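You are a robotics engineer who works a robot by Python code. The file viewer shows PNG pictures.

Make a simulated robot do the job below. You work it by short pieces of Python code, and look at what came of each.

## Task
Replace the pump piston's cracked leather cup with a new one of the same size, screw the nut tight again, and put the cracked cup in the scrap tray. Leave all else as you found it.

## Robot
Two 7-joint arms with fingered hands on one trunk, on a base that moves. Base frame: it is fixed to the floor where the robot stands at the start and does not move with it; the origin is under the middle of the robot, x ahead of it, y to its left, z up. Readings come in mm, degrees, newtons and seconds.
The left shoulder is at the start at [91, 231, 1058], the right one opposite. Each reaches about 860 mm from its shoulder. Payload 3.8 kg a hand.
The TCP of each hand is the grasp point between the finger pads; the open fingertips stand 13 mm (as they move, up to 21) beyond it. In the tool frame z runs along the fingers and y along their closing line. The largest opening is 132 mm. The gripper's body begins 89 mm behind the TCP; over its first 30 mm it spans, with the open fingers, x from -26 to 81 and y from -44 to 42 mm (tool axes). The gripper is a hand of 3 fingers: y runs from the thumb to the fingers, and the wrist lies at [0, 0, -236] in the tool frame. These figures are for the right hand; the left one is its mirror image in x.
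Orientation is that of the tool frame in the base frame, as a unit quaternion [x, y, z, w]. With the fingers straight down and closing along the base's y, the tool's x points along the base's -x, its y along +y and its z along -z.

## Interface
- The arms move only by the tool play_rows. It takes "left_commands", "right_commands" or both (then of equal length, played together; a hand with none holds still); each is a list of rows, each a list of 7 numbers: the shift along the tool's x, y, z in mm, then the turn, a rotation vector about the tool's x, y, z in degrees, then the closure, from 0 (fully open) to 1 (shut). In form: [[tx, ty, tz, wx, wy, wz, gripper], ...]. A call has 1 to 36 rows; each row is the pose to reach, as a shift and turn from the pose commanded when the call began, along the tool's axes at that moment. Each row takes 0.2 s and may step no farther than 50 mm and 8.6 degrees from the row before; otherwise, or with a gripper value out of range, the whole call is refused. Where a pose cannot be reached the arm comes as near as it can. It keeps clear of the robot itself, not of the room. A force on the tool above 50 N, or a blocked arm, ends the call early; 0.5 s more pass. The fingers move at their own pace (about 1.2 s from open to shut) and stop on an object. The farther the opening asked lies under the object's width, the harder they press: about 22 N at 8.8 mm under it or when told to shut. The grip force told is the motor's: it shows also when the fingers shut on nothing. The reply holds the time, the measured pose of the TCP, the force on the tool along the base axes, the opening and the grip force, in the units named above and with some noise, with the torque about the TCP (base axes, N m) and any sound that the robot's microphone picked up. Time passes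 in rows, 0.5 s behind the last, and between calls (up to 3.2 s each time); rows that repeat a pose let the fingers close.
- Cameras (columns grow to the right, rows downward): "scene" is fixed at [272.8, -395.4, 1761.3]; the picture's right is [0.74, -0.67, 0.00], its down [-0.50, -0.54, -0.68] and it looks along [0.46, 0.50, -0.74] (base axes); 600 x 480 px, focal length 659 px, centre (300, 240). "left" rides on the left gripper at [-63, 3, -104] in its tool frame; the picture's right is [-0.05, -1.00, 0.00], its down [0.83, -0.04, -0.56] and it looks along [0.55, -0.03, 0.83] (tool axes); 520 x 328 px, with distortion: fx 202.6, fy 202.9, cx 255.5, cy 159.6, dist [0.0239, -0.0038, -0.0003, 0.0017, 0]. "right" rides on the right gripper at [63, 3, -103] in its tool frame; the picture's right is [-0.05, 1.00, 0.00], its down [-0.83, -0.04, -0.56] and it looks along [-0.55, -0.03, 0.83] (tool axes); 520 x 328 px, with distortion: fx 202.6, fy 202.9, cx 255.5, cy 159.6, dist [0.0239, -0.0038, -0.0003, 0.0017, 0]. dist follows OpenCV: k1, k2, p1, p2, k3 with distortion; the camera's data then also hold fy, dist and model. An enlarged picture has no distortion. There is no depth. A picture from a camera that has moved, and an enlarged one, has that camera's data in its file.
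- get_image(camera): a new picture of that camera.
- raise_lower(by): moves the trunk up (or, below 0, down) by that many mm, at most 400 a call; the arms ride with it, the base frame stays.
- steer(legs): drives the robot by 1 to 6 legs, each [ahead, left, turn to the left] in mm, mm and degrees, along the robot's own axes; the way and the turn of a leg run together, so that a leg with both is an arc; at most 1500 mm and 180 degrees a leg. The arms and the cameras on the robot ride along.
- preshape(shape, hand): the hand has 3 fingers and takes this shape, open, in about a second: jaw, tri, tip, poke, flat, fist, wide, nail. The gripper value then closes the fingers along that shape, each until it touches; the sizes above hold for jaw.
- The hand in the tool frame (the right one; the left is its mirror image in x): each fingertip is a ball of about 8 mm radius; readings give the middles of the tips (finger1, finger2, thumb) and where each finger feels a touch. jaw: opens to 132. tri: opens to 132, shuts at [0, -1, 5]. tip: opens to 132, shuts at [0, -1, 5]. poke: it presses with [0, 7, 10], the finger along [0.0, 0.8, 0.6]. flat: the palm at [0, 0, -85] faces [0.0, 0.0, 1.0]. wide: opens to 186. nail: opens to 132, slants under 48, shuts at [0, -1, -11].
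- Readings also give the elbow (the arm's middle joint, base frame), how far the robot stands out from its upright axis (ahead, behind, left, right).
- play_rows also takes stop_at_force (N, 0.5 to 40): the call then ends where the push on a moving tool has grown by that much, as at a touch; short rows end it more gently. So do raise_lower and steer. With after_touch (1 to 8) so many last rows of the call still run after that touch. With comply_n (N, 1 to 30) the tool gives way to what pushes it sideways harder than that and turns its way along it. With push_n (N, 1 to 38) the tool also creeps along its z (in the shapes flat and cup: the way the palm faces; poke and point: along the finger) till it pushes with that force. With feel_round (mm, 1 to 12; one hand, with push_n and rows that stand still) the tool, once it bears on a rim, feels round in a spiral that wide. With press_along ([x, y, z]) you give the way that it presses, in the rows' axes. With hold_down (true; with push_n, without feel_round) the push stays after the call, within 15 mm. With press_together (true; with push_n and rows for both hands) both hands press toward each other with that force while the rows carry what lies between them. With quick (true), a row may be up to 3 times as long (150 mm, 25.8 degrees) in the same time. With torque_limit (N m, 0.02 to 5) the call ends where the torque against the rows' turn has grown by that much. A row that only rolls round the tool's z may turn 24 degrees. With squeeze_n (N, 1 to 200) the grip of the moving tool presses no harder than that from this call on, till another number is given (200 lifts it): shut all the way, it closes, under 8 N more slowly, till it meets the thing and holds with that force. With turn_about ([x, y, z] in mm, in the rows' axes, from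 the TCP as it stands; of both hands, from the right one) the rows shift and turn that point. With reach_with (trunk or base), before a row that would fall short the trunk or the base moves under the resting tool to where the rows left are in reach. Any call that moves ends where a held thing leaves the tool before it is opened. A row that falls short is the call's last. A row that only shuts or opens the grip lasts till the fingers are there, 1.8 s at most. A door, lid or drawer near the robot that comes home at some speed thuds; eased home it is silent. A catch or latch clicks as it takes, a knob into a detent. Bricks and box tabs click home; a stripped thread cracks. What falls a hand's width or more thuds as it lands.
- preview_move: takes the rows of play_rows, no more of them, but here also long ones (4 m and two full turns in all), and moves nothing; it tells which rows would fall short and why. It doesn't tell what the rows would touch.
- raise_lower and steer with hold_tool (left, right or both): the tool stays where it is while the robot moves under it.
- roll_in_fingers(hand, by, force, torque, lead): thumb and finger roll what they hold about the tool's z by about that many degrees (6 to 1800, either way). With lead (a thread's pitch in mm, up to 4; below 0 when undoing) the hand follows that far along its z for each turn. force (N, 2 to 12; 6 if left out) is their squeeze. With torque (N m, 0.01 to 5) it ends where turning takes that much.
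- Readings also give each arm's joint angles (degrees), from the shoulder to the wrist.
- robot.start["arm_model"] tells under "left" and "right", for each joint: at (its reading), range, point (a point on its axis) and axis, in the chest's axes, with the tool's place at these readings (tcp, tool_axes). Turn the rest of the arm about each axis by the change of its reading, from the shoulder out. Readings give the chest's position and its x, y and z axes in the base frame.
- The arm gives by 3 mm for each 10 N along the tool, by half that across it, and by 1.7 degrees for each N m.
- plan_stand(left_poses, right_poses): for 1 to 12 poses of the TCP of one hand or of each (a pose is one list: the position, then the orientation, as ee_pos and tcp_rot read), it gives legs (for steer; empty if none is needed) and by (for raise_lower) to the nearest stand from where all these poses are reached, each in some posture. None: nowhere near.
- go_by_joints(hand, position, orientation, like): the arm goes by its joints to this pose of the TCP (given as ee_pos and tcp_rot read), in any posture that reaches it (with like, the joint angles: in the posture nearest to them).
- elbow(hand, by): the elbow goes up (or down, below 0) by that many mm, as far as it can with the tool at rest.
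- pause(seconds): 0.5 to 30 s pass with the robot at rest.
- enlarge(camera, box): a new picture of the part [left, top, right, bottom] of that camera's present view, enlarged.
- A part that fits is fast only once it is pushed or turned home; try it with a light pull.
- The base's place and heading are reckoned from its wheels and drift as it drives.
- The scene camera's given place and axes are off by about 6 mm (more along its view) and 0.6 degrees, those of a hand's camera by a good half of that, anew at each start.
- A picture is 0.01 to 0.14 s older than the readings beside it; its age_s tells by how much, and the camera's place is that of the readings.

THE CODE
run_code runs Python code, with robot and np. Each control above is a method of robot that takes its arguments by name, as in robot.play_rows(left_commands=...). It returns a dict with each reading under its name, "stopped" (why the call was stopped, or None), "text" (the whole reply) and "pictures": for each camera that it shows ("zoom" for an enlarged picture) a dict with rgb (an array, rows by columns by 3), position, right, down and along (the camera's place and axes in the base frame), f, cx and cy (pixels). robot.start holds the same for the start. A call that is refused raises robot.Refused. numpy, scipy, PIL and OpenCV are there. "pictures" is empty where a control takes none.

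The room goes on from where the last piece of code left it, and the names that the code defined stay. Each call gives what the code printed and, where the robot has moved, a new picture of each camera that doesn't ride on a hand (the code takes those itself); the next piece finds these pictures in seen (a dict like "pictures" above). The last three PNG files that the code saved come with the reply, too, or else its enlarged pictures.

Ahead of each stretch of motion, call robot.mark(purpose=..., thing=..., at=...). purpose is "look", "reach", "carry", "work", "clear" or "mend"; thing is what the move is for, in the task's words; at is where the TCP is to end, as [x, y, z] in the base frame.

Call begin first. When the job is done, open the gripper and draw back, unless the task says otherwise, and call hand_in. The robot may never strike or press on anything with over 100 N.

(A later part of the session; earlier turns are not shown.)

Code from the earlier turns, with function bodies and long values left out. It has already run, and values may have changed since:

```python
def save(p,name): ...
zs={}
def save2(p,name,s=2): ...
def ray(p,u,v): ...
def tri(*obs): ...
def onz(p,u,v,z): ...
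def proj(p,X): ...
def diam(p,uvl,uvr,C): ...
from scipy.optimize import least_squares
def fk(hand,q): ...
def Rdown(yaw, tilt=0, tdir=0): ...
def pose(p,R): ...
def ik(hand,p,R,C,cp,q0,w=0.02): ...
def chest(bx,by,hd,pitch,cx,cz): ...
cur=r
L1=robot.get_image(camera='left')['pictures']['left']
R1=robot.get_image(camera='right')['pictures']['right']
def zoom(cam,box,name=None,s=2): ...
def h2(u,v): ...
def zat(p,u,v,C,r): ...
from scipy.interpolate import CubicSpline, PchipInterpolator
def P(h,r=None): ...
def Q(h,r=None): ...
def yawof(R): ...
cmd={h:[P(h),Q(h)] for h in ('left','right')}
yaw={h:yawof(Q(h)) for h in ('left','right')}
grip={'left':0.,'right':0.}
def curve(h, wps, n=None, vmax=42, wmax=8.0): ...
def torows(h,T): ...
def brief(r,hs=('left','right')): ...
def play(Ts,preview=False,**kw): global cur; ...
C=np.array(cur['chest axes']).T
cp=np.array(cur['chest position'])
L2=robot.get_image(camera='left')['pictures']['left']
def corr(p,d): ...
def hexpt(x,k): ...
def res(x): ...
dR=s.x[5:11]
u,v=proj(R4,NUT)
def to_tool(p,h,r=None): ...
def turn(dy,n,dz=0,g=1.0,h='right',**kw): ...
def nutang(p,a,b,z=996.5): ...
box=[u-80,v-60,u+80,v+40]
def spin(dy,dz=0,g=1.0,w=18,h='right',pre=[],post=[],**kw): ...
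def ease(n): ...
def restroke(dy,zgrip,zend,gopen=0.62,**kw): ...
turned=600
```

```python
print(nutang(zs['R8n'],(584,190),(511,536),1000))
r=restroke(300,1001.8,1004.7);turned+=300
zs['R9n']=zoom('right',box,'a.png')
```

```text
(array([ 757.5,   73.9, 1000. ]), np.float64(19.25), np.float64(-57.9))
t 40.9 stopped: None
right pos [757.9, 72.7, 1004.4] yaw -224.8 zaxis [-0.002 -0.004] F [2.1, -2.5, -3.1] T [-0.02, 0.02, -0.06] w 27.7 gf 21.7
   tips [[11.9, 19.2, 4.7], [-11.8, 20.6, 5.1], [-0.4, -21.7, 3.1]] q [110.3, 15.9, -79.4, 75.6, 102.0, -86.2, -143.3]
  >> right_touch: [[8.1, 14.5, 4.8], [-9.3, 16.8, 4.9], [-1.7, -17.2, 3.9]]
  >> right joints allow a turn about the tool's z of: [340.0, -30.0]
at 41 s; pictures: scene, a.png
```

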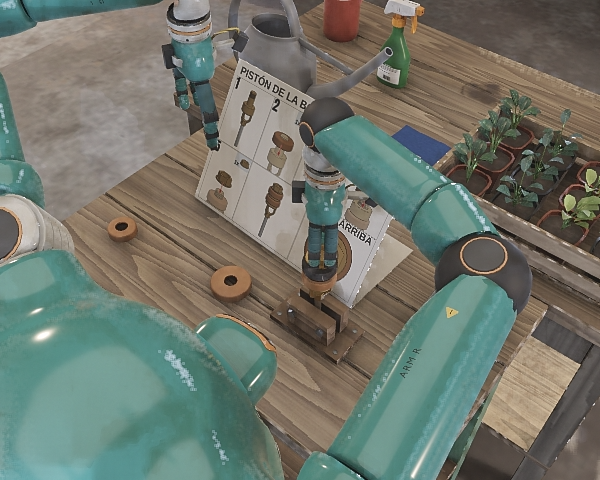

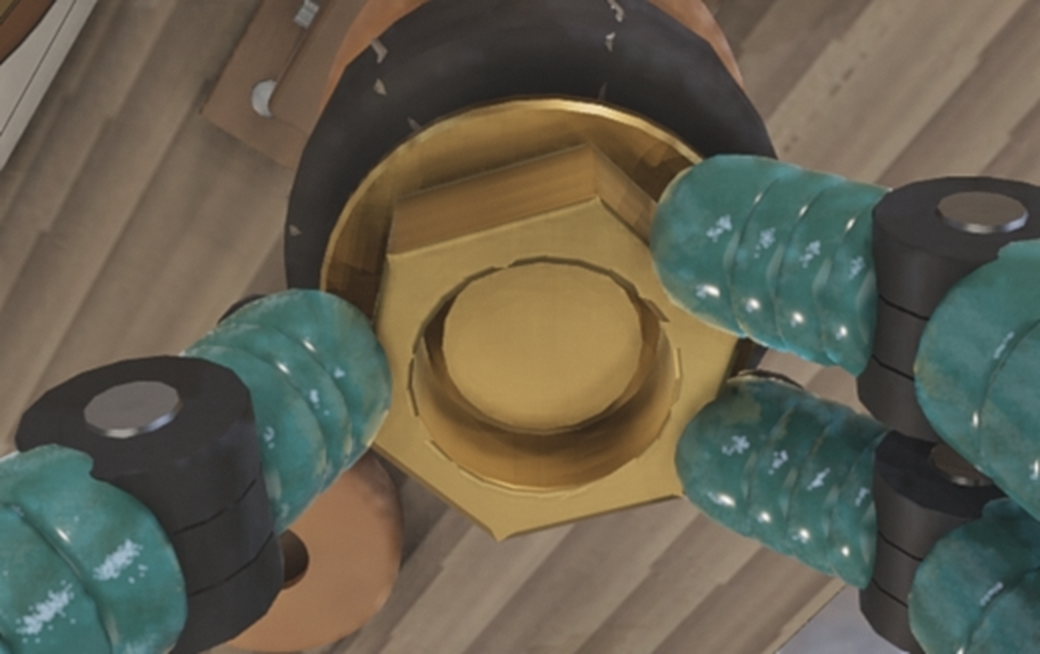

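```python
r=restroke(300,1003.5,1006.4);turned+=300
zs['R10n']=zoom('right',box,'a.png')
if r['right_ft_force'][2]<-2 and not r['stopped']:
    r=restroke(300,1005.2,1008.1);turned+=300
    zs['R11n']=zoom('right',box,'b.png')
print(turned)
```

```text
t 50.4 stopped: None
right pos [757.2, 73.0, 1007.2] yaw -224.7 zaxis [ 0.004 -0.002] F [1.3, -1.7, -0.6] T [-0.07, -0.04, 0.0] w 26.9 gf 21.8
   tips [[12.5, 19.4, 3.2], [-11.8, 20.6, 5.1], [0.0, -21.3, 4.3]] q [110.5, 15.9, -79.1, 75.8, 101.8, -86.4, -143.0]
  >> right_touch: [[7.7, 15.0, 5.6], [-10.2, 15.5, 4.7], [-2.0, -17.3, 3.8]]
  >> right joints allow a turn about the tool's z of: [340.0, -30.0]
1200
at 50 s; pictures: scene, a.png
```

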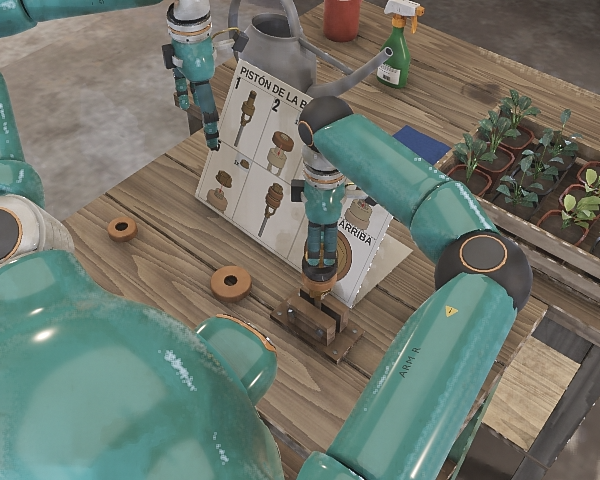

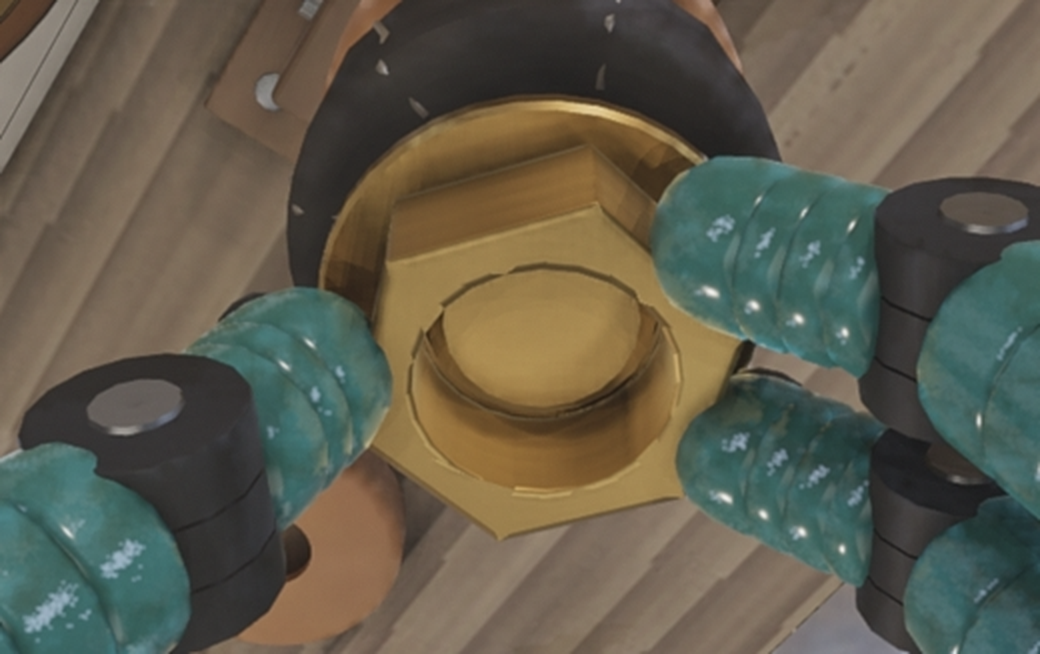

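```python
robot.mark(purpose='carry',thing='nut',at=[757.5,74.8,1030])
T=np.array([[757.5,74.8,z,135.2,1] for z in (1009,1013,1018,1023,1027,1030)])
r=play({'right':T},stop_at_force=7)
zs['R11n']=zoom('right',[box[0],box[1]-25,box[2],box[3]-10],'a.png');zs['S11']=zoom('scene',[275,215,375,295],'b.png',1)
R11=robot.get_image(camera='right')['pictures']['right'];r11=r
```

```text
t 51.9 stopped: None
right pos [756.3, 74.4, 1030.0] yaw -224.8 zaxis [ 0.001 -0.003] F [0.1, -0.5, -0.5] T [0.0, 0.0, 0.04] w 26.8 gf 22.0
   tips [[11.4, 18.8, 5.2], [-11.8, 20.6, 5.1], [0.0, -21.3, 4.3]] q [112.1, 16.4, -77.3, 75.0, 103.2, -88.6, -143.4]
  >> right_touch: [[8.0, 15.3, 5.3], [-10.3, 16.1, 5.4], [-2.1, -17.1, 4.2]]
  >> right joints allow a turn about the tool's z of: [340.0, -30.0]
at 52 s; pictures: scene, a.png, b.png
```

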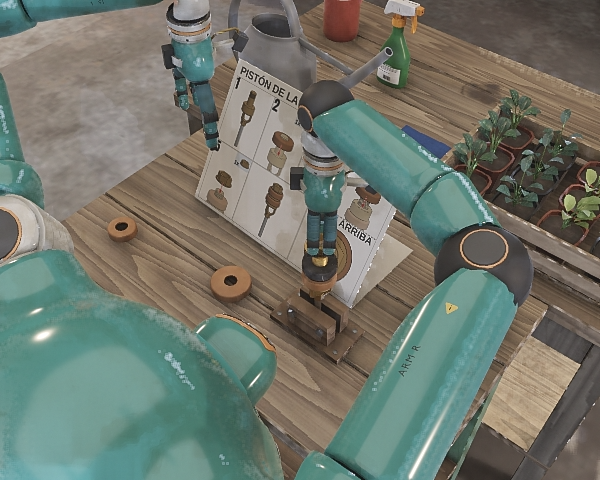

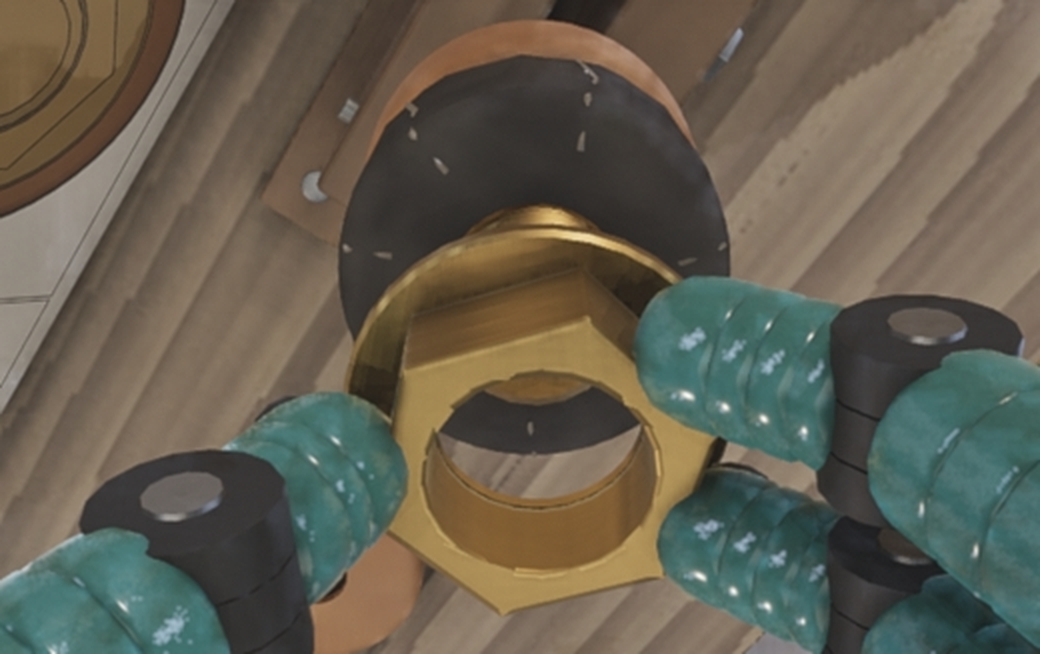

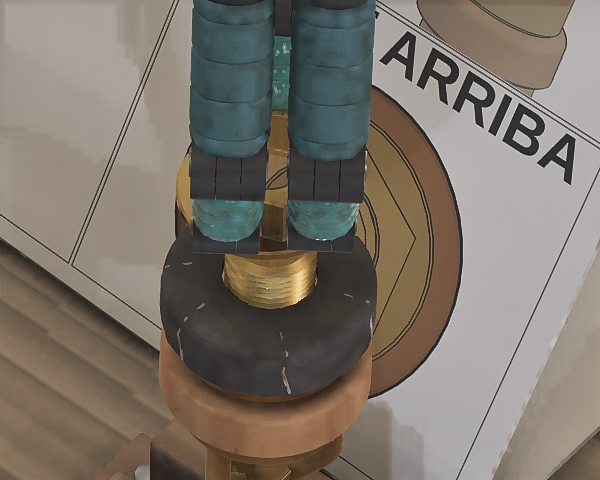

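```python
TR=curve('right',[(745,20,1065,122,1),(690,-215,1090,78,1)],vmax=36)
TL=curve('left',[(750,170,1085,-28,0.3),(757,76,1040,-35,0.34)],n=len(TR))
print(np.c_[TR,TL].round(0))
play({'right':TR,'left':TL},preview=True)
robot.mark(purpose='reach',thing='cracked leather cup',at=[757,76,1040])
r=play({'right':TR,'left':TL});r12=r
L3=robot.get_image(camera='left')['pictures']['left'];R12=robot.get_image(camera='right')['pictures']['right']
save2(R12,'R.png')
u,v=proj(L3,[757,75,990]);zs['L3n']=zoom('left',[u-80,v-45,u+80,v+55],'a.png');save2(L3,'L.png')
```

```text
[[ 756.   67. 1037.  133.    1.  727.  307. 1128.  -20.    0.]
 [ 752.   50. 1050.  129.    1.  730.  290. 1124.  -21.    0.]
 [ 746.   24. 1064.  123.    1.  735.  265. 1117.  -22.    0.]
 [ 740.   -3. 1070.  117.    1.  740.  241. 1110.  -24.    0.]
 [ 733.  -31. 1075.  111.    1.  744.  217. 1102.  -25.    0.]
 [ 726.  -60. 1080.  105.    1.  747.  193. 1094.  -27.    0.]
 [ 720.  -89. 1083.  100.    1.  750.  169. 1085.  -28.    0.]
 [ 713. -119. 1086.   94.    1.  752.  145. 1075.  -30.    0.]
 [ 705. -150. 1088.   89.    1.  754.  122. 1064.  -31.    0.]
 [ 698. -182. 1090.   83.    1.  756.   99. 1052.  -33.    0.]
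 [ 693. -204. 1090.   80.    1.  757.   84. 1044.  -34.    0.]
 [ 690. -215. 1090.   78.    1.  757.   76. 1040.  -35.    0.]]
every row is in reach
left fingertips at the last pose, as now bent (base frame): [[798.0, 113.0, 1035.0], [778.0, 127.0, 1035.0], [726.0, 31.0, 1035.0]]
right fingertips at the last pose, as now bent (base frame): [[668.0, -223.0, 1086.0], [671.0, -199.0, 1086.0], [711.0, -220.0, 1087.0]]
t 54.8 stopped: None
right pos [688.8, -216.0, 1089.1] yaw 78.1 zaxis [-0.003  0.   ] F [-0.4, 0.2, -0.1] T [0.0, 0.0, 0.0] w 26.4 gf 21.9
   tips [[11.4, 18.8, 5.2], [-11.8, 20.6, 5.1], [0.0, -21.3, 4.3]] q [110.2, 71.8, -75.9, 123.8, 114.2, -89.2, -92.0]
left pos [756.9, 74.7, 1039.4] yaw -34.9 zaxis [0.001 0.002] F [-0.6, 0.0, 0.6] T [0.0, 0.01, -0.01] w 86.2 gf 0.1
   tips [[-11.4, 51.5, 4.5], [11.3, 51.2, 5.0], [0.3, -52.5, 3.6]] q [114.3, 59.9, -91.6, 110.1, -69.7, 78.9, -55.2]
  >> right_touch: [[7.7, 14.9, 5.2], [-9.7, 16.5, 4.6], [-2.5, -17.2, 3.9]]
  >> left joints allow a turn about the tool's z of: [120.0, -260.0]
  >> right joints allow a turn about the tool's z of: [290.0, -80.0]
at 55 s; pictures: scene, R.png, a.png, L.png
```

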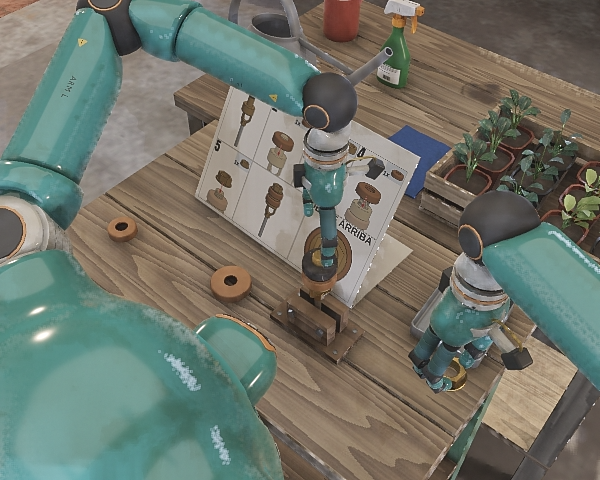

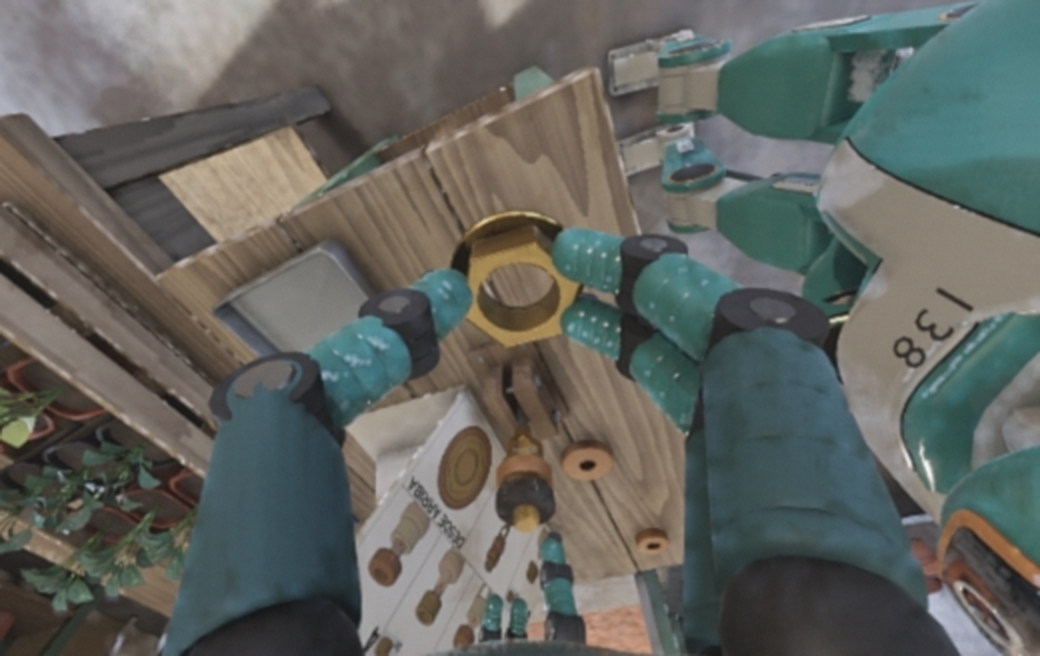

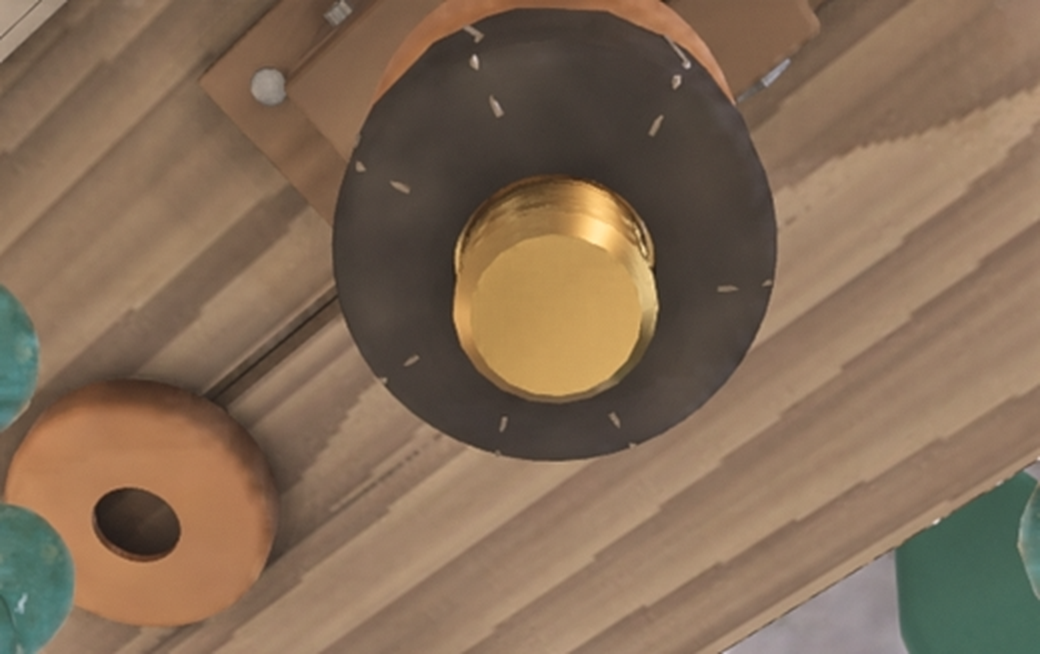

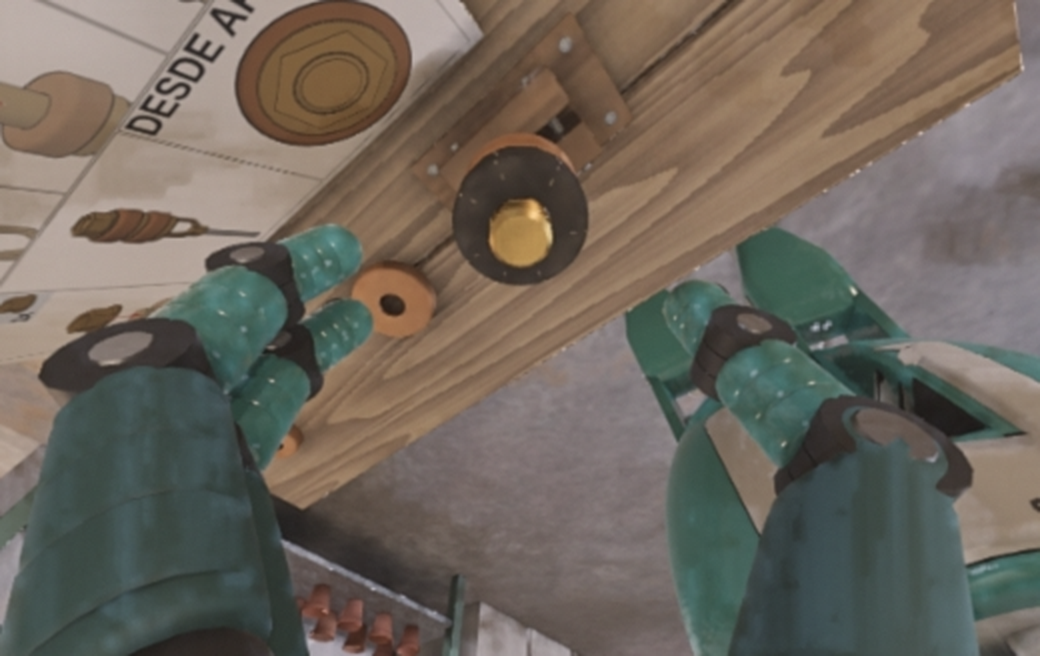

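```python
zs['L3t']=zoom('left',[125,100,205,180],'b.png')
zs['R12n']=zoom('right',[225,210,305,280],'a.png')
known={'stud':([757.5,74.5,997.2],0.6),'NL':([721.4,131.9,817],2),'NR':([736.9,10,817],2),'FR':([792.7,17.7,816],2),'FL':([777,139.6,817],3),'big':([702,245.6,821],4),'small':([625,500,820],30)}
obsL={'stud':[(zs['L1n'],546,453),(zs['L3n'],556,315)],'NL':[(zs['L1n'],212,413)],'NR':[(zs['L1n'],687,376),(L3,610,118)],'FR':[(zs['L1n'],701,135),(L3,565,45)],'FL':[(zs['L1n'],197,177),(L2,725,60),(zs['L3n'],268,86)],'big':[(L1,433,172),(L2,596,127),(zs['L3n'],136,524)],'small':[(zs['L1s'],507,349),(zs['L2s'],561,306)]}
def resL(x):
    d=x[:6];out=list(d[:3]/3.)+list(d[3:]/0.35)
    for i,k in enumerate(known):
        X=x[6+3*i:9+3*i];out+=list((X-known[k][0])/known[k][1])
        for p,u,v in obsL[k]: out+=list((proj(corr(p,d),X)-h2(u,v))/(p['f']*0.003))
    out.append((x[-1]-x[-4])/1.5)
    return np.array(out)
s=least_squares(resL,np.r_[np.zeros(6),np.concatenate([known[k][0] for k in known])]);dL=s.x[:6]
print(dL.round(2));print(dict(zip(known,s.x[6:].reshape(-1,3).round(1))));print(s.fun.round(1));print(np.sqrt(np.diag(np.linalg.inv(s.jac.T@s.jac))).round(1))
SMALL=s.x[-3:]
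pc=corr(zs['L3n'],dL);ST=onz(pc,*h2(556,315),997.2);print(ST)
print('cup d',diam(pc,h2(333,255),h2(777,250),ST),'stud d',diam(pc,h2(453,315),h2(659,305),ST))
```

```text
[-5.82  0.3  -3.96 -0.44  2.02 -4.69]
{'stud': array([757.7,  74.2, 997.2]), 'NL': array([719.7, 131.5, 817.4]), 'NR': array([743.5,   8.6, 815.9]), 'FR': array([798.9,  20.4, 815.3]), 'FL': array([757.2, 142.5, 814.5]), 'big': array([696.8, 242.8, 824.4]), 'small': array([602.5, 490.5, 824. ])}
[ -1.9   0.1  -1.3  -1.3   5.8 -13.4   0.4  -0.5   0.   -0.6   2.9  -0.7  -0.8  -0.9  -0.2   0.2  -0.   -0.7   3.3  -0.7  -0.6  -0.2   1.4  -0.    0.6   3.1
   1.4  -0.4  -0.1   1.7   0.6   0.1  -6.6   1.   -0.8  -0.9  11.3  -8.8 -22.6   9.9  12.2  -1.3  -0.7   0.9   0.4  -4.2   3.6  10.2  -5.   -7.   -0.7  -0.3
   0.1  -0.9  -5.6   2.2   4.1  -0.3]
[0.9 0.9 1.9 0.1 0.1 0.2 0.5 0.5 0.6 1.4 1.4 2.  1.  1.  1.9 0.9 0.9 2.  0.9 0.9 2.  1.1 1.  2.3 2.  2.  2.7]
[757.20801709  74.03950322 997.2       ]
cup d 53.521716620653265 stud d 24.435878553102285
at 55 s; pictures: b.png, a.png
```

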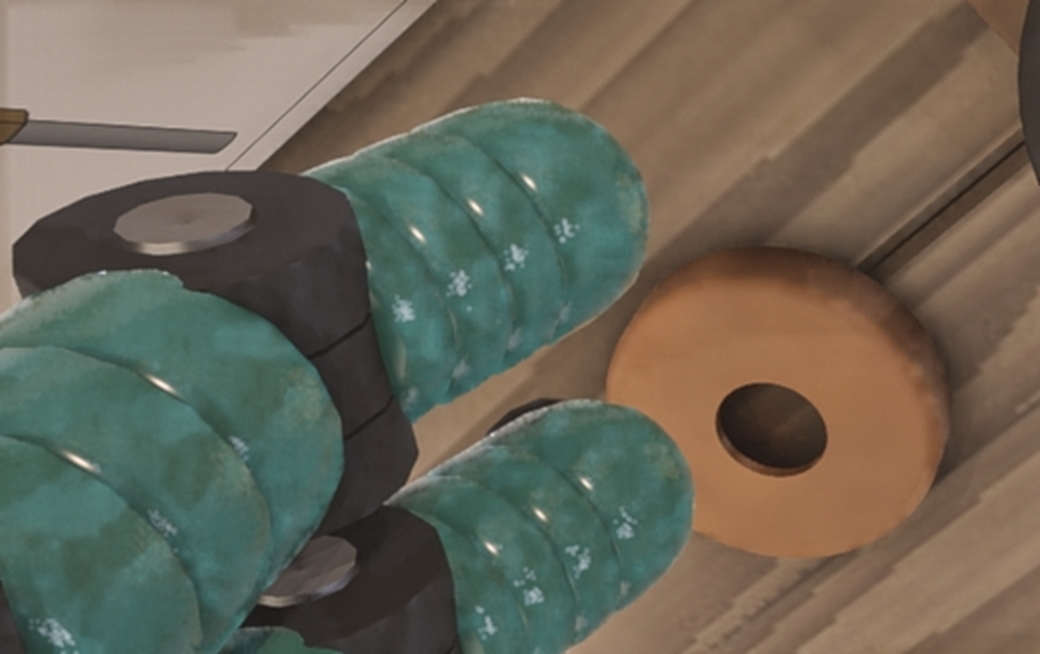

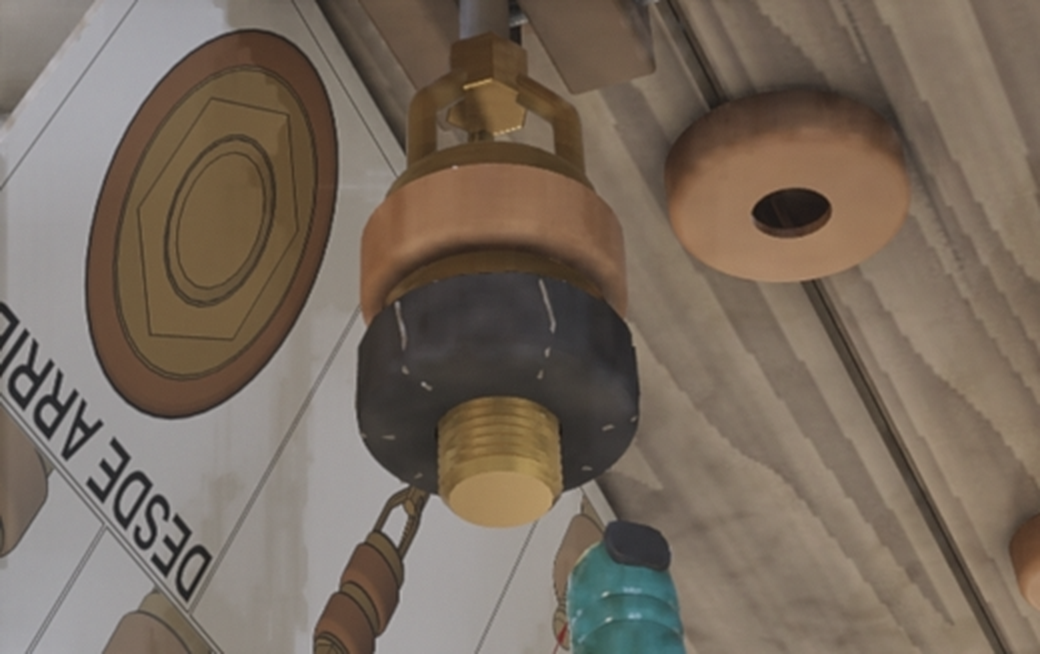

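```python
obsL['FL']=[(zs['L1n'],197,177),(zs['L3n'],268,86)];obsL['NL']=[(zs['L1n'],212,413),(L2,725,60)]
s=least_squares(resL,np.r_[np.zeros(6),np.concatenate([known[k][0] for k in known])]);dL=s.x[:6]
print(dL.round(2));print(dict(zip(known,s.x[6:].reshape(-1,3).round(1))));print(s.fun.round(1));print(np.sqrt(np.diag(np.linalg.inv(s.jac.T@s.jac))).round(1))
SMALL=s.x[-3:]
pc=corr(zs['L3n'],dL);ST=onz(pc,*h2(556,315),997.2);print(ST)
print('cup d',diam(pc,h2(333,255),h2(777,250),ST),'stud d',diam(pc,h2(453,315),h2(659,305),ST))
pt_=to_tool(corr(zs['L3t'],dL),'left',r12)
for t in r12['left_fingertips'][:2]: print(proj(pt_,t)*2+.5)
pc=corr(zs['R12n'],dR);STR=onz(pc,*h2(501,498),997.2);print(STR)
C0=np.array([757.5,74.5,0])
print(tri((pc,*h2(501,498)),(corr(zs['L3n'],dL),*h2(556,315))))
for nm,uv,rr in [('lip',(497,273),28.5),('lowlip',(493,164),28.3),('hole',(500,396),12.3)]: print(nm,zat(pc,*h2(*uv),C0,rr))
print('spacer d',diam(pc,h2(392,183),h2(595,183),C0),'cup d',diam(pc,h2(357,385),h2(639,385),C0),'big d',diam(pc,h2(664,185),h2(911,185),np.array([702,245.6,821])))
```

```text
[-2.86  0.01  1.6   0.   -0.05 -0.31]
{'stud': array([757.4,  74.5, 997.2]), 'NL': array([720.4, 131.6, 817.5]), 'NR': array([737.7,   9.2, 816.9]), 'FR': array([793. ,  16.8, 816.2]), 'FL': array([776.4, 139.7, 817.1]), 'big': array([701.4, 244.8, 821.5]), 'small': array([626. , 495.2, 821.6])}
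[-1.   0.   0.5  0.  -0.1 -0.9 -0.1  0.  -0.   0.2 -0.6  0.1  0.2 -0.5 -0.1  0.3  0.3  0.3 -0.4 -0.4  0.4 -0.4 -0.  -0.1 -0.2  0.1  0.3  0.2 -0.4  0.1 -0.4
 -0.   0.1  0.  -0.2  0.   0.   0.  -0.  -0.  -0.  -0.1 -0.2  0.1  0.3  0.1  0.   0.3 -0.4 -0.2  0.  -0.2  0.1  0.6  0.5 -0.6 -0.3  0.1]
[0.9 0.9 1.8 0.1 0.1 0.2 0.5 0.5 0.6 1.  1.1 1.8 1.  0.9 1.9 0.9 0.9 2.  1.  1.2 2.7 1.1 1.  2.3 1.9 2.  2.7]
[757.52801652  74.49825666 997.2       ]
cup d 51.5924914450941 stud d 23.590826895405566
[572.32365711 194.27291385]
[629.81561826 467.36129996]
[757.24557621  67.46606738 997.2       ]
(array([757.7,  74.5, 994. ]), [1.4, 1.4])
lip [751.5  46.6 964. ]
lowlip [751.6  46.8 938.1]
hole [755.5  62.4 979.9]
spacer d 45.25639340521623 cup d 56.88401910009998 big d 76.05816955774048
at 55 s; pictures: none, as the robot has not moved
```

```python
cmd['left'][0]=cmd['left'][0]+np.array([-0.45,-0.6,0])
robot.mark(purpose='reach',thing='cracked leather cup',at=[757.3,74.2,979])
T=np.array([[757.0,74.8,1030,-35,0.36],[757.3,74.3,1010,-35,0.39],[757.3,74.2,992,-35,0.42],[757.3,74.2,982,-35,0.43],[757.3,74.2,979,-35,0.43],[757.3,74.2,979,-35,1],[757.3,74.2,979,-35,1]])
r=play({'left':T},squeeze_n=14);r13=r
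boxL=[170,85,350,200]
zs['L4n']=zoom('left',boxL,'a.png');zs['R13n']=zoom('right',[215,210,315,280],'b.png')
```

```text
t 57.8 stopped: None
left pos [758.3, 74.6, 977.2] yaw -34.9 zaxis [0.001 0.002] F [0.2, -1.2, 0.6] T [-0.02, 0.01, 0.02] w 49.8 gf 14.1
   tips [[-11.4, 31.1, 5.0], [11.9, 31.5, 5.2], [0.3, -34.1, 4.7]] q [108.8, 57.4, -95.2, 111.3, -76.3, 72.6, -52.9]
  >> left_mean force: [-0.1, -0.93, 0.12]
  >> left_touch: [[-10.6, 24.4, 4.9], [10.5, 25.8, 6.0], [0.7, -29.2, 4.0]]
  >> right_mean force: [0.13, 0.05, -1.21]
  >> right_touch: [[8.5, 14.6, 5.1], [-10.2, 16.5, 4.7], [-2.3, -16.0, 4.4]]
  >> left joints allow a turn about the tool's z of: [120.0, -250.0]
at 58 s; pictures: scene, a.png, b.png
```

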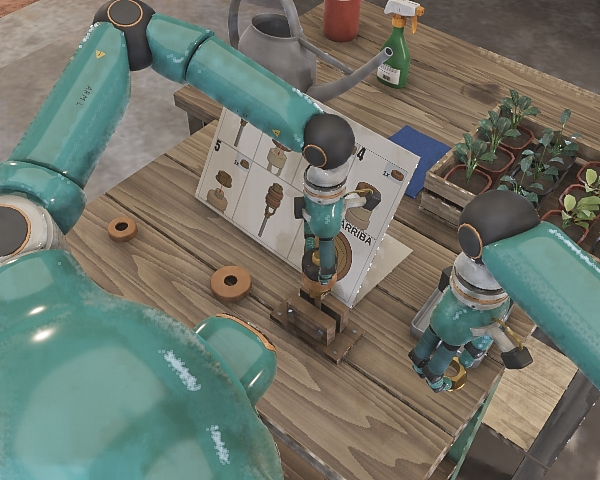

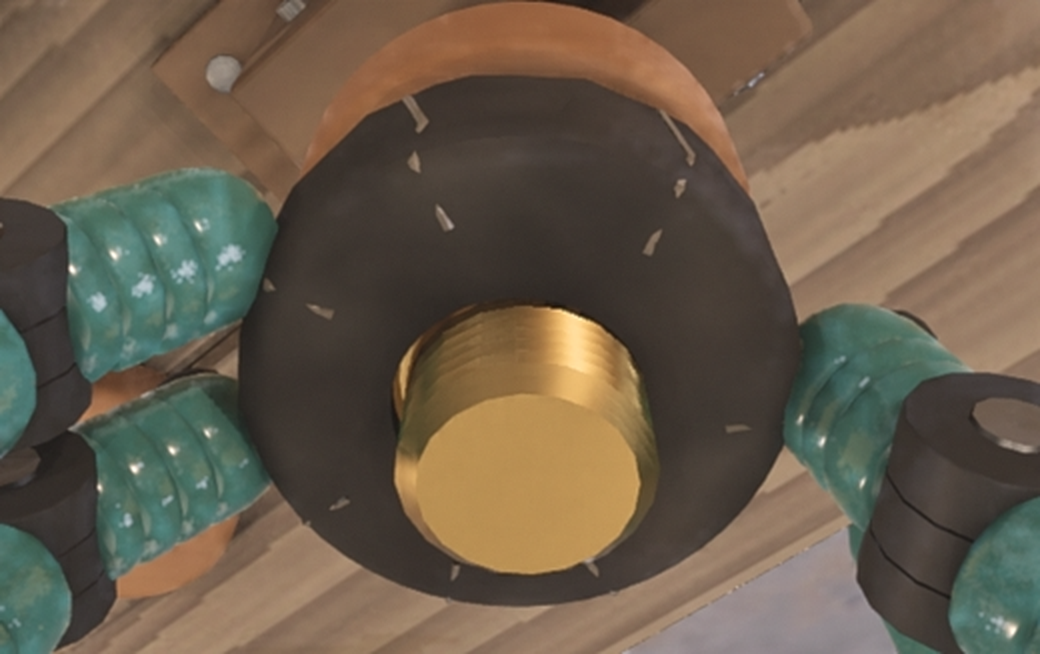

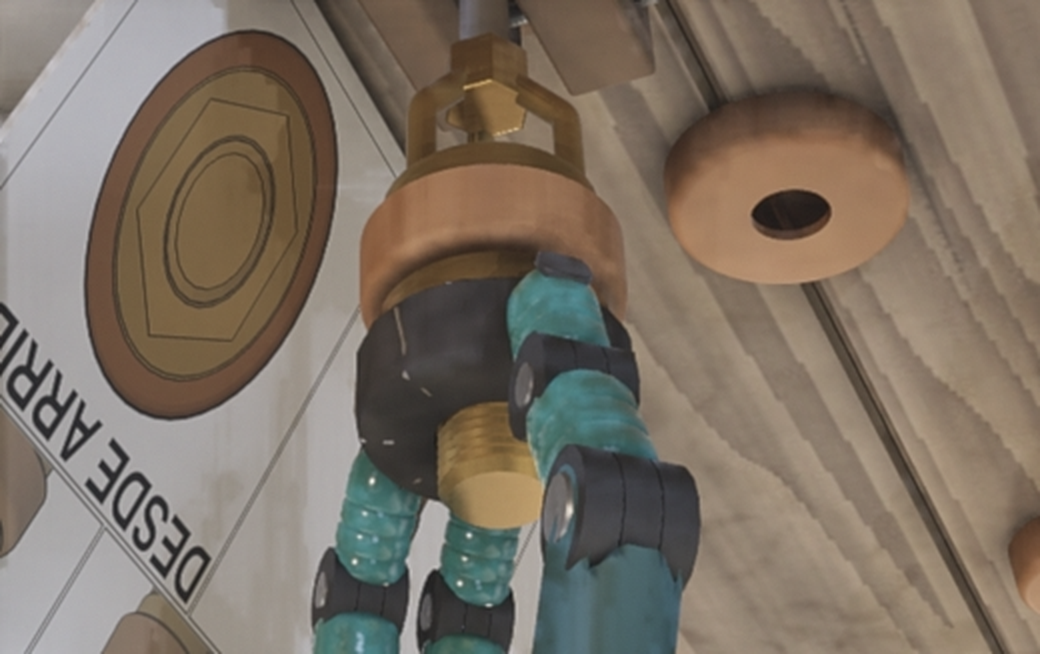

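```python
robot.mark(purpose='carry',thing='cracked leather cup',at=[757.3,74.2,1022])
T=np.array([[757.3,74.2,z,-35,1] for z in (981,985,990,995,1000,1005,1010,1015,1019,1022)])
r=play({'left':T},stop_at_force=12);r14=r
zs['L5n']=zoom('left',boxL,'a.png');zs['R14n']=zoom('right',[215,220,315,300],'b.png')
pc=corr(R1,dR)
TC=np.array([onz(pc,*h2(*uv),832) for uv in [(519,274),(598,259),(607,337),(540,349)]]);print(TC.round(0),TC.mean(0))
```

```text
t 60.1 stopped: None
left pos [758.0, 74.0, 1021.4] yaw -34.9 zaxis [0.003 0.001] F [-0.6, 0.6, 0.2] T [0.03, 0.03, 0.02] w 49.1 gf 14.0
   tips [[-11.4, 31.1, 5.0], [11.9, 31.5, 5.2], [0.3, -34.1, 4.7]] q [112.1, 59.1, -92.2, 110.4, -71.9, 77.1, -54.5]
  >> left_touch: [[-10.0, 24.5, 5.3], [11.3, 25.3, 4.5], [1.3, -30.2, 4.2]]
  >> right_touch: [[7.3, 14.5, 4.8], [-10.5, 16.3, 4.4], [-1.6, -15.8, 3.8]]
  >> left joints allow a turn about the tool's z of: [120.0, -250.0]
[[ 881. -171.  832.]
 [ 861.  -40.  832.]
 [1022.  -14.  832.]
 [1043. -139.  832.]] [951.74887004 -90.73944125 832.        ]
at 60 s; pictures: scene, a.png, b.png
```

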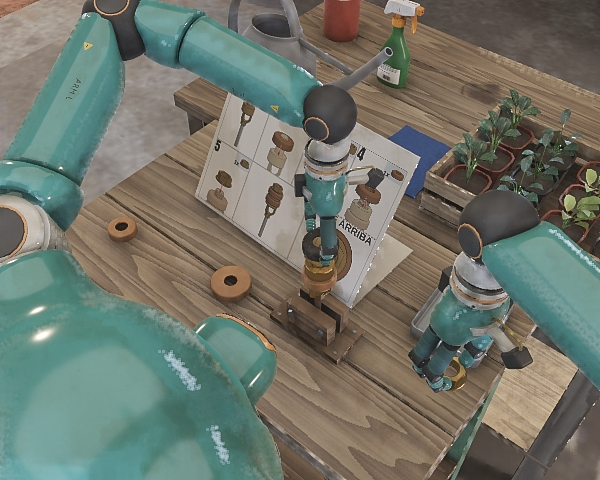

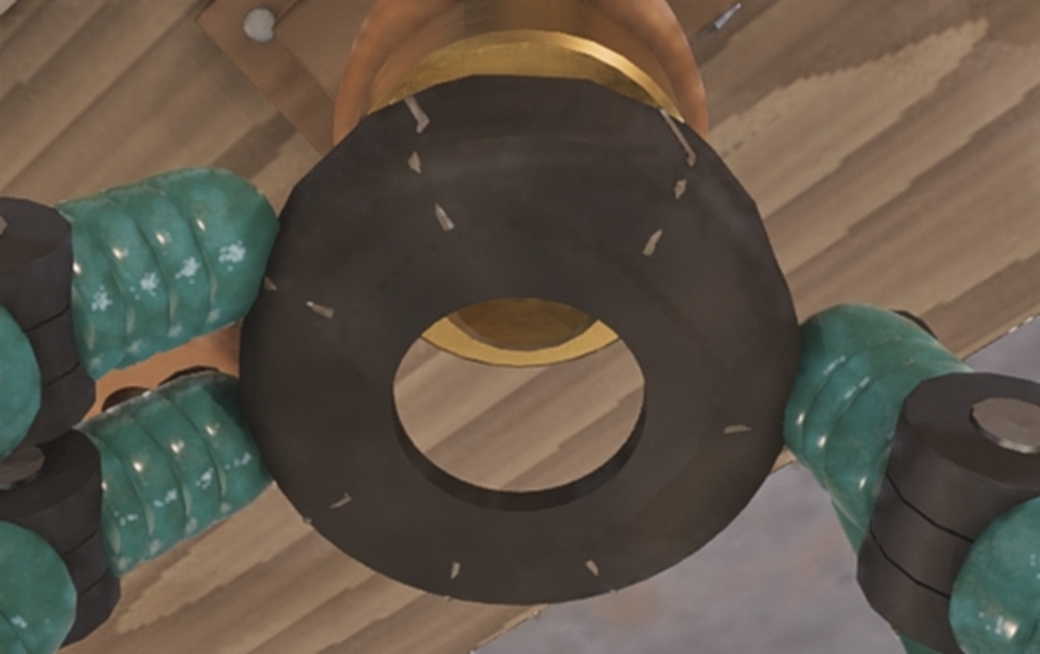

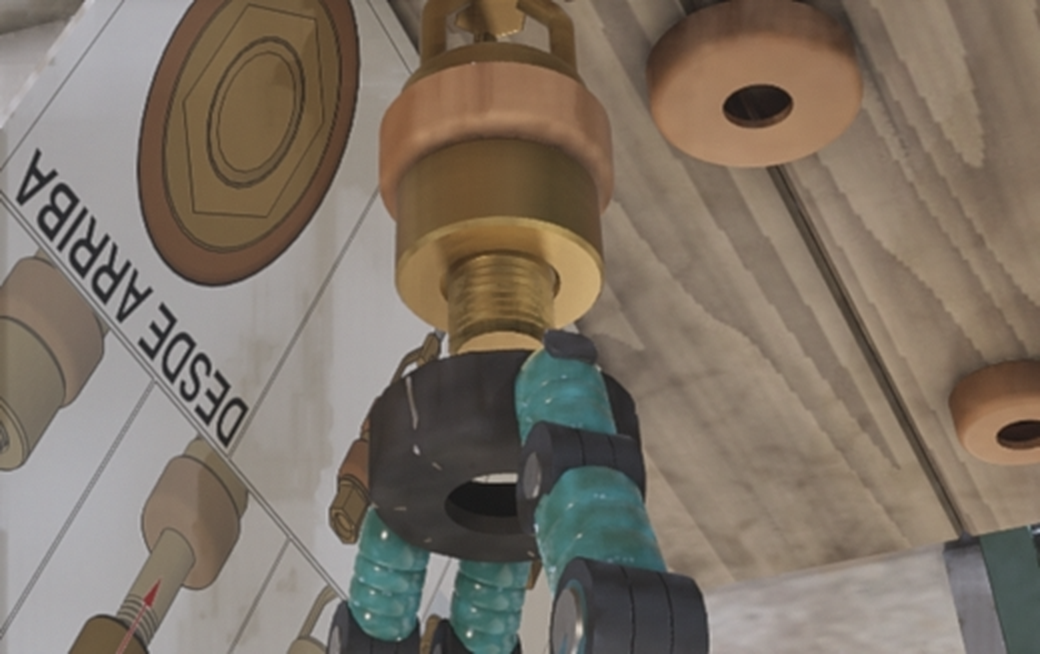

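```python
tilt={'left':0.,'right':0.};TD=-28
def curve(h,wps,n=None,vmax=42,wmax=7.6):
    W=np.array([list(cmd[h][0])+[yaw[h],grip[h],tilt[h]]]+[list(w)+[0]*(6-len(w)) for w in wps],float)
    seg=np.maximum(np.maximum(np.linalg.norm(np.diff(W[:,:3],axis=0),axis=1)/vmax,np.abs(np.diff(W[:,3]))/wmax),0.3)
    s=np.r_[0,np.cumsum(seg)];f=PchipInterpolator(s,W,axis=0)
    def samp(n):
        v=np.minimum(1,np.minimum(np.arange(1,n+1),np.arange(n,0,-1))/3.);t=np.cumsum(v)/v.sum()
        return f(t*s[-1])
    if n is None:
        n=max(2,int(s[-1]))
        while True:
            T=np.vstack([W[0],samp(n)])
            if np.linalg.norm(np.diff(T[:,:3],axis=0),axis=1).max()<=vmax and np.linalg.norm(np.diff(T[:,[3,5]],axis=0),axis=1).max()<=wmax:break
            n+=1
    return samp(n)
def RR(x): return Rdown(x[3],x[5] if len(x)>5 else 0,TD)
def torows(h,T):
    p0,R0_=cmd[h];rows=[]
    for x in T:
        rv=(R0_.inv()*RR(x)).as_rotvec(degrees=True)
        want=-(x[3]-yaw[h])
        if abs(want)>170: rv=np.array([0,0,want])
        rows.append([float(a) for a in list(R0_.inv().apply(x[:3]-p0))+list(rv)+[min(1,max(0,x[4]))]])
    return rows
def play(Ts,preview=False,**kw):
    global cur
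    a={h+'_commands':torows(h,T) for h,T in Ts.items()}
    if preview: print(robot.preview_move(**a)['text']);return
    r=robot.play_rows(**a,**kw);cur=r
    for h,T in Ts.items():
        if r['stopped'] or 'push_n' in kw or 'comply_n' in kw:
            cmd[h]=[P(h),Q(h)];y=yawof(Q(h));yaw[h]=y+360*round((np.mean([yaw[h],T[-1][3]])-y)/360)
        else:
            cmd[h]=[np.array(T[-1][:3]),RR(T[-1])];yaw[h]=T[-1][3]
        grip[h]=T[-1][4];tilt[h]=T[-1][5] if len(T[-1])>5 else 0
    brief(r,tuple(Ts));return r
print(Rdown(-80,10,TD).as_matrix()[:,2])
for tl in (0,6,10,14):
    TL=curve('left',[(830,0,1015,-52,1,tl*.5),(915,-72,930,-74,1,tl),(938,-88,826,-80,1,tl)])
    print(tl,len(TL));play({'left':TL},preview=True)
    q,e,el=ik('left',[938,-88,826],Rdown(-80,tl,TD),C,cp,np.array(cur['left_joint angles']));print(q.round(0),round(e,1),el.round(0))
```

```text
[ 0.15332224 -0.08152288 -0.98480775]
0 12
left hand would fall short: row 10, 11, 12 (row 10: the arm is stretched; short by 11.0 mm and 1.0 degrees; the last pose is in reach with the trunk moved by -100.0 mm; with reach_with the robot looks for a place from which the rows are in reach)
left fingertips at the last pose, as now bent (base frame): [[971.0, -93.0, 821.0], [968.0, -70.0, 821.0], [904.0, -93.0, 822.0]]
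[  93.   -3.  -85.   11.  -84.   76. -138.] 12.1 [ 662.   48. 1127.]
6 12
every row is in reach
left fingertips at the last pose, as now bent (base frame): [[972.0, -94.0, 824.0], [968.0, -70.0, 823.0], [905.0, -93.0, 819.0]]
[  92.    6.  -87.   30.  -86.   70. -128.] 0.1 [ 681.   94. 1133.]
10 12
every row is in reach
left fingertips at the last pose, as now bent (base frame): [[972.0, -94.0, 826.0], [969.0, -70.0, 824.0], [905.0, -94.0, 817.0]]
[  91.   12.  -88.   43.  -89.   65. -120.] 0.0 [ 690.  127. 1138.]
14 12
every row is in reach
left fingertips at the last pose, as now bent (base frame): [[972.0, -94.0, 829.0], [969.0, -70.0, 825.0], [906.0, -94.0, 815.0]]
[  91.   16.  -88.   52.  -94.   61. -114.] 0.0 [ 694.  150. 1140.]
at 60 s; pictures: scene
```

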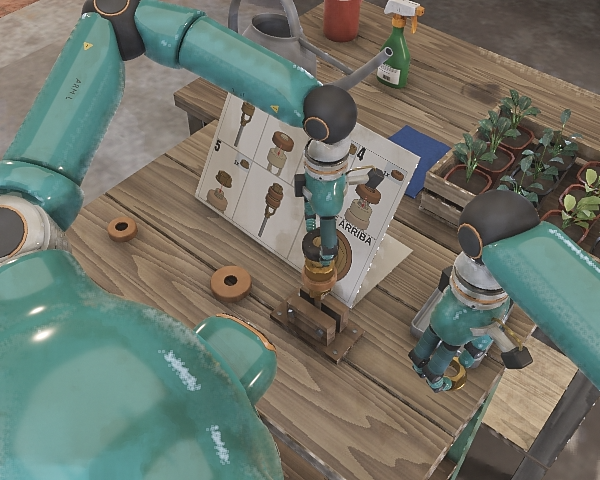

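```python
TL=curve('left',[(830,0,1018,-52,1,3.5),(917,-73,935,-74,1,7),(938,-88,846,-80,1,7)])
robot.mark(purpose='carry',thing='cracked leather cup',at=[938,-88,823])
r=play({'left':TL});print(r['left_elbow'])
L6=robot.get_image(camera='left')['pictures']['left'];save2(L6,'a.png')
R15=robot.get_image(camera='right')['pictures']['right'];save2(R15,'b.png')
```

```text
t 62.8 stopped: None
left pos [938.1, -87.7, 845.3] yaw -79.7 zaxis [ 0.105 -0.052] F [0.2, 0.8, 0.5] T [-0.04, 0.0, 0.01] w 49.1 gf 14.1
   tips [[-11.4, 31.1, 5.0], [12.2, 31.6, 5.2], [0.3, -34.1, 4.7]] q [94.9, 9.1, -91.1, 35.9, -81.4, 68.5, -124.7]
  >> left_touch: [[-10.1, 25.2, 5.3], [12.0, 26.2, 5.1], [0.8, -29.3, 3.9]]
  >> right_touch: [[8.3, 15.0, 5.7], [-9.9, 16.9, 4.5], [-1.8, -15.5, 4.1]]
  >> left joints allow a turn about the tool's z of: [40.0, -300.0]
[687.9, 107.4, 1152.3]
at 63 s; pictures: scene, a.png, b.png
```

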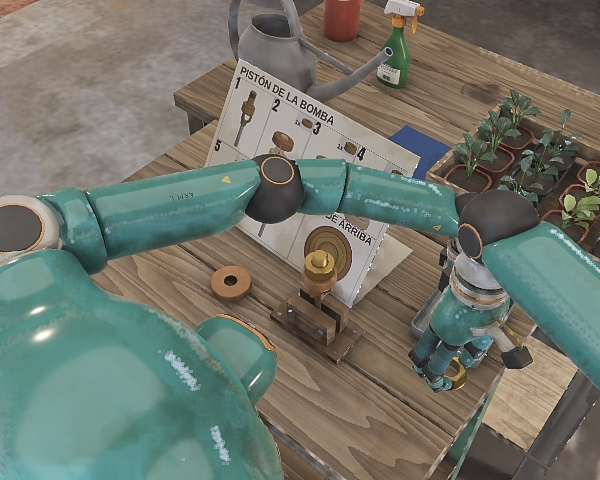

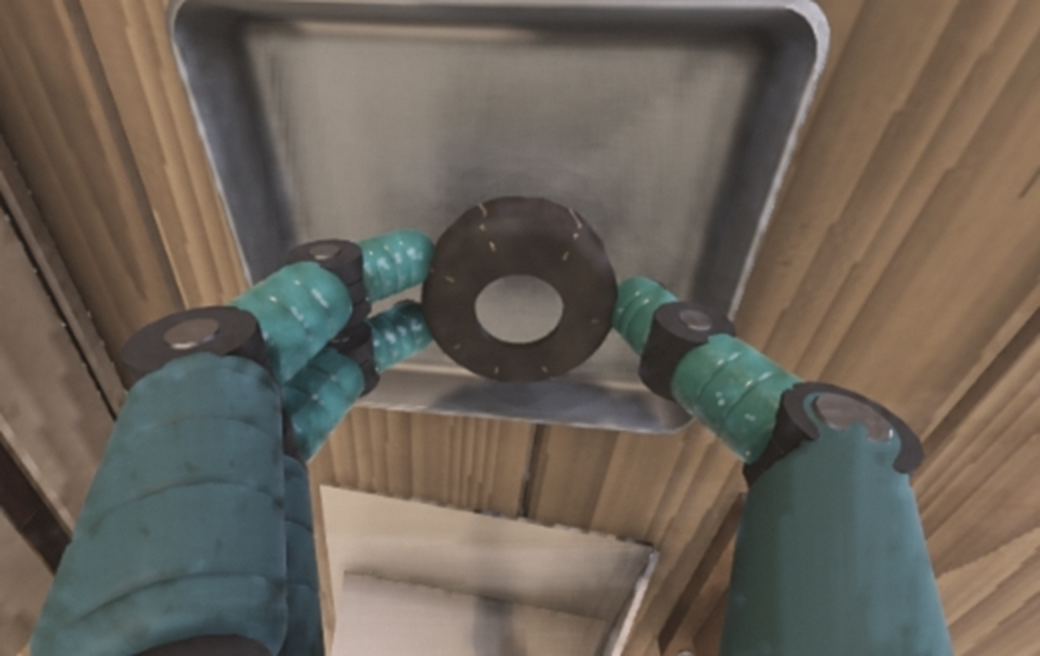

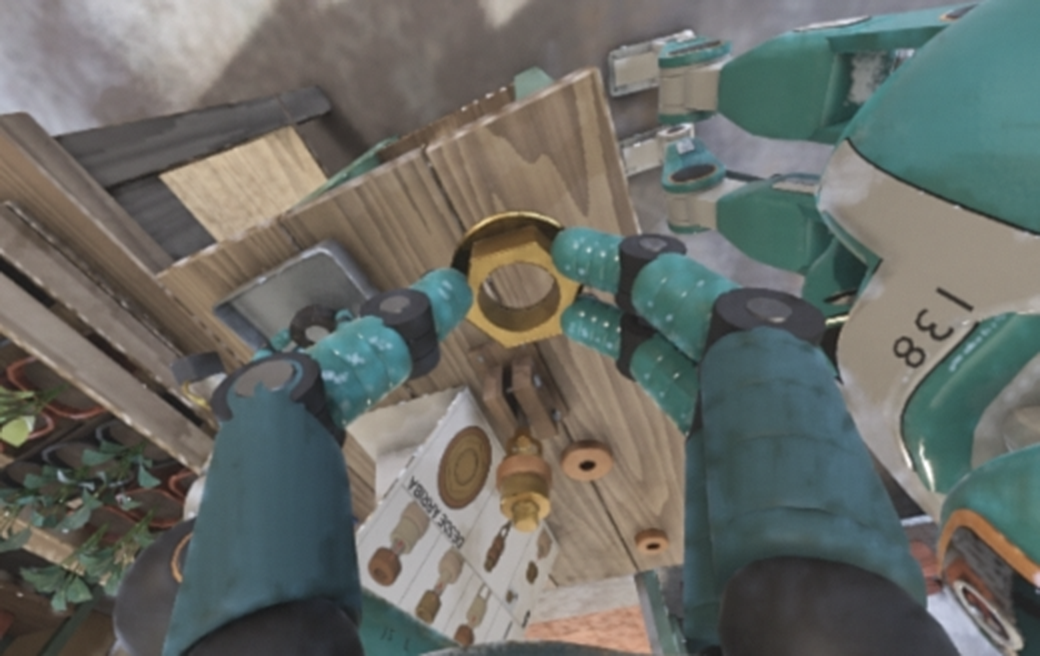

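```python
T=np.array([[938+5*min(1,(846-z)/15),-88,z,-80,1,7] for z in (841,836,831,827,824,822,820,818,816)])
r=play({'left':T},stop_at_force=3)
L7=robot.get_image(camera='left')['pictures']['left'];save2(L7,'a.png')
```

```text
t 65.0 stopped: stopped in row 8 (left hand): the force on the tool changed by as much as was asked; the commanded pose now lies on the row's line, as far along as the tool got
left pos [944.0, -86.7, 822.5] yaw -79.7 zaxis [ 0.104 -0.05 ] F [-0.9, -0.4, 1.1] T [0.02, 0.0, -0.02] w 48.7 gf 13.6
   tips [[-11.4, 31.1, 5.0], [11.1, 31.8, 6.3], [0.3, -34.1, 4.7]] q [92.6, 3.9, -90.8, 25.6, -81.1, 67.8, -130.2]
  >> left_touch: [[-10.3, 25.8, 5.1], [10.7, 26.0, 4.0], [1.6, -28.6, 4.1]]
  >> right_touch: [[8.1, 15.1, 4.8], [-10.1, 16.9, 4.5], [-2.0, -16.6, 3.6]]
  >> left joints allow a turn about the tool's z of: [40.0, -300.0]
  >> stopped in row 8 (left hand): the force on the tool changed by as much as was asked; the commanded pose now lies on the row's line, as far along as the tool got
at 65 s; pictures: scene, a.png
```

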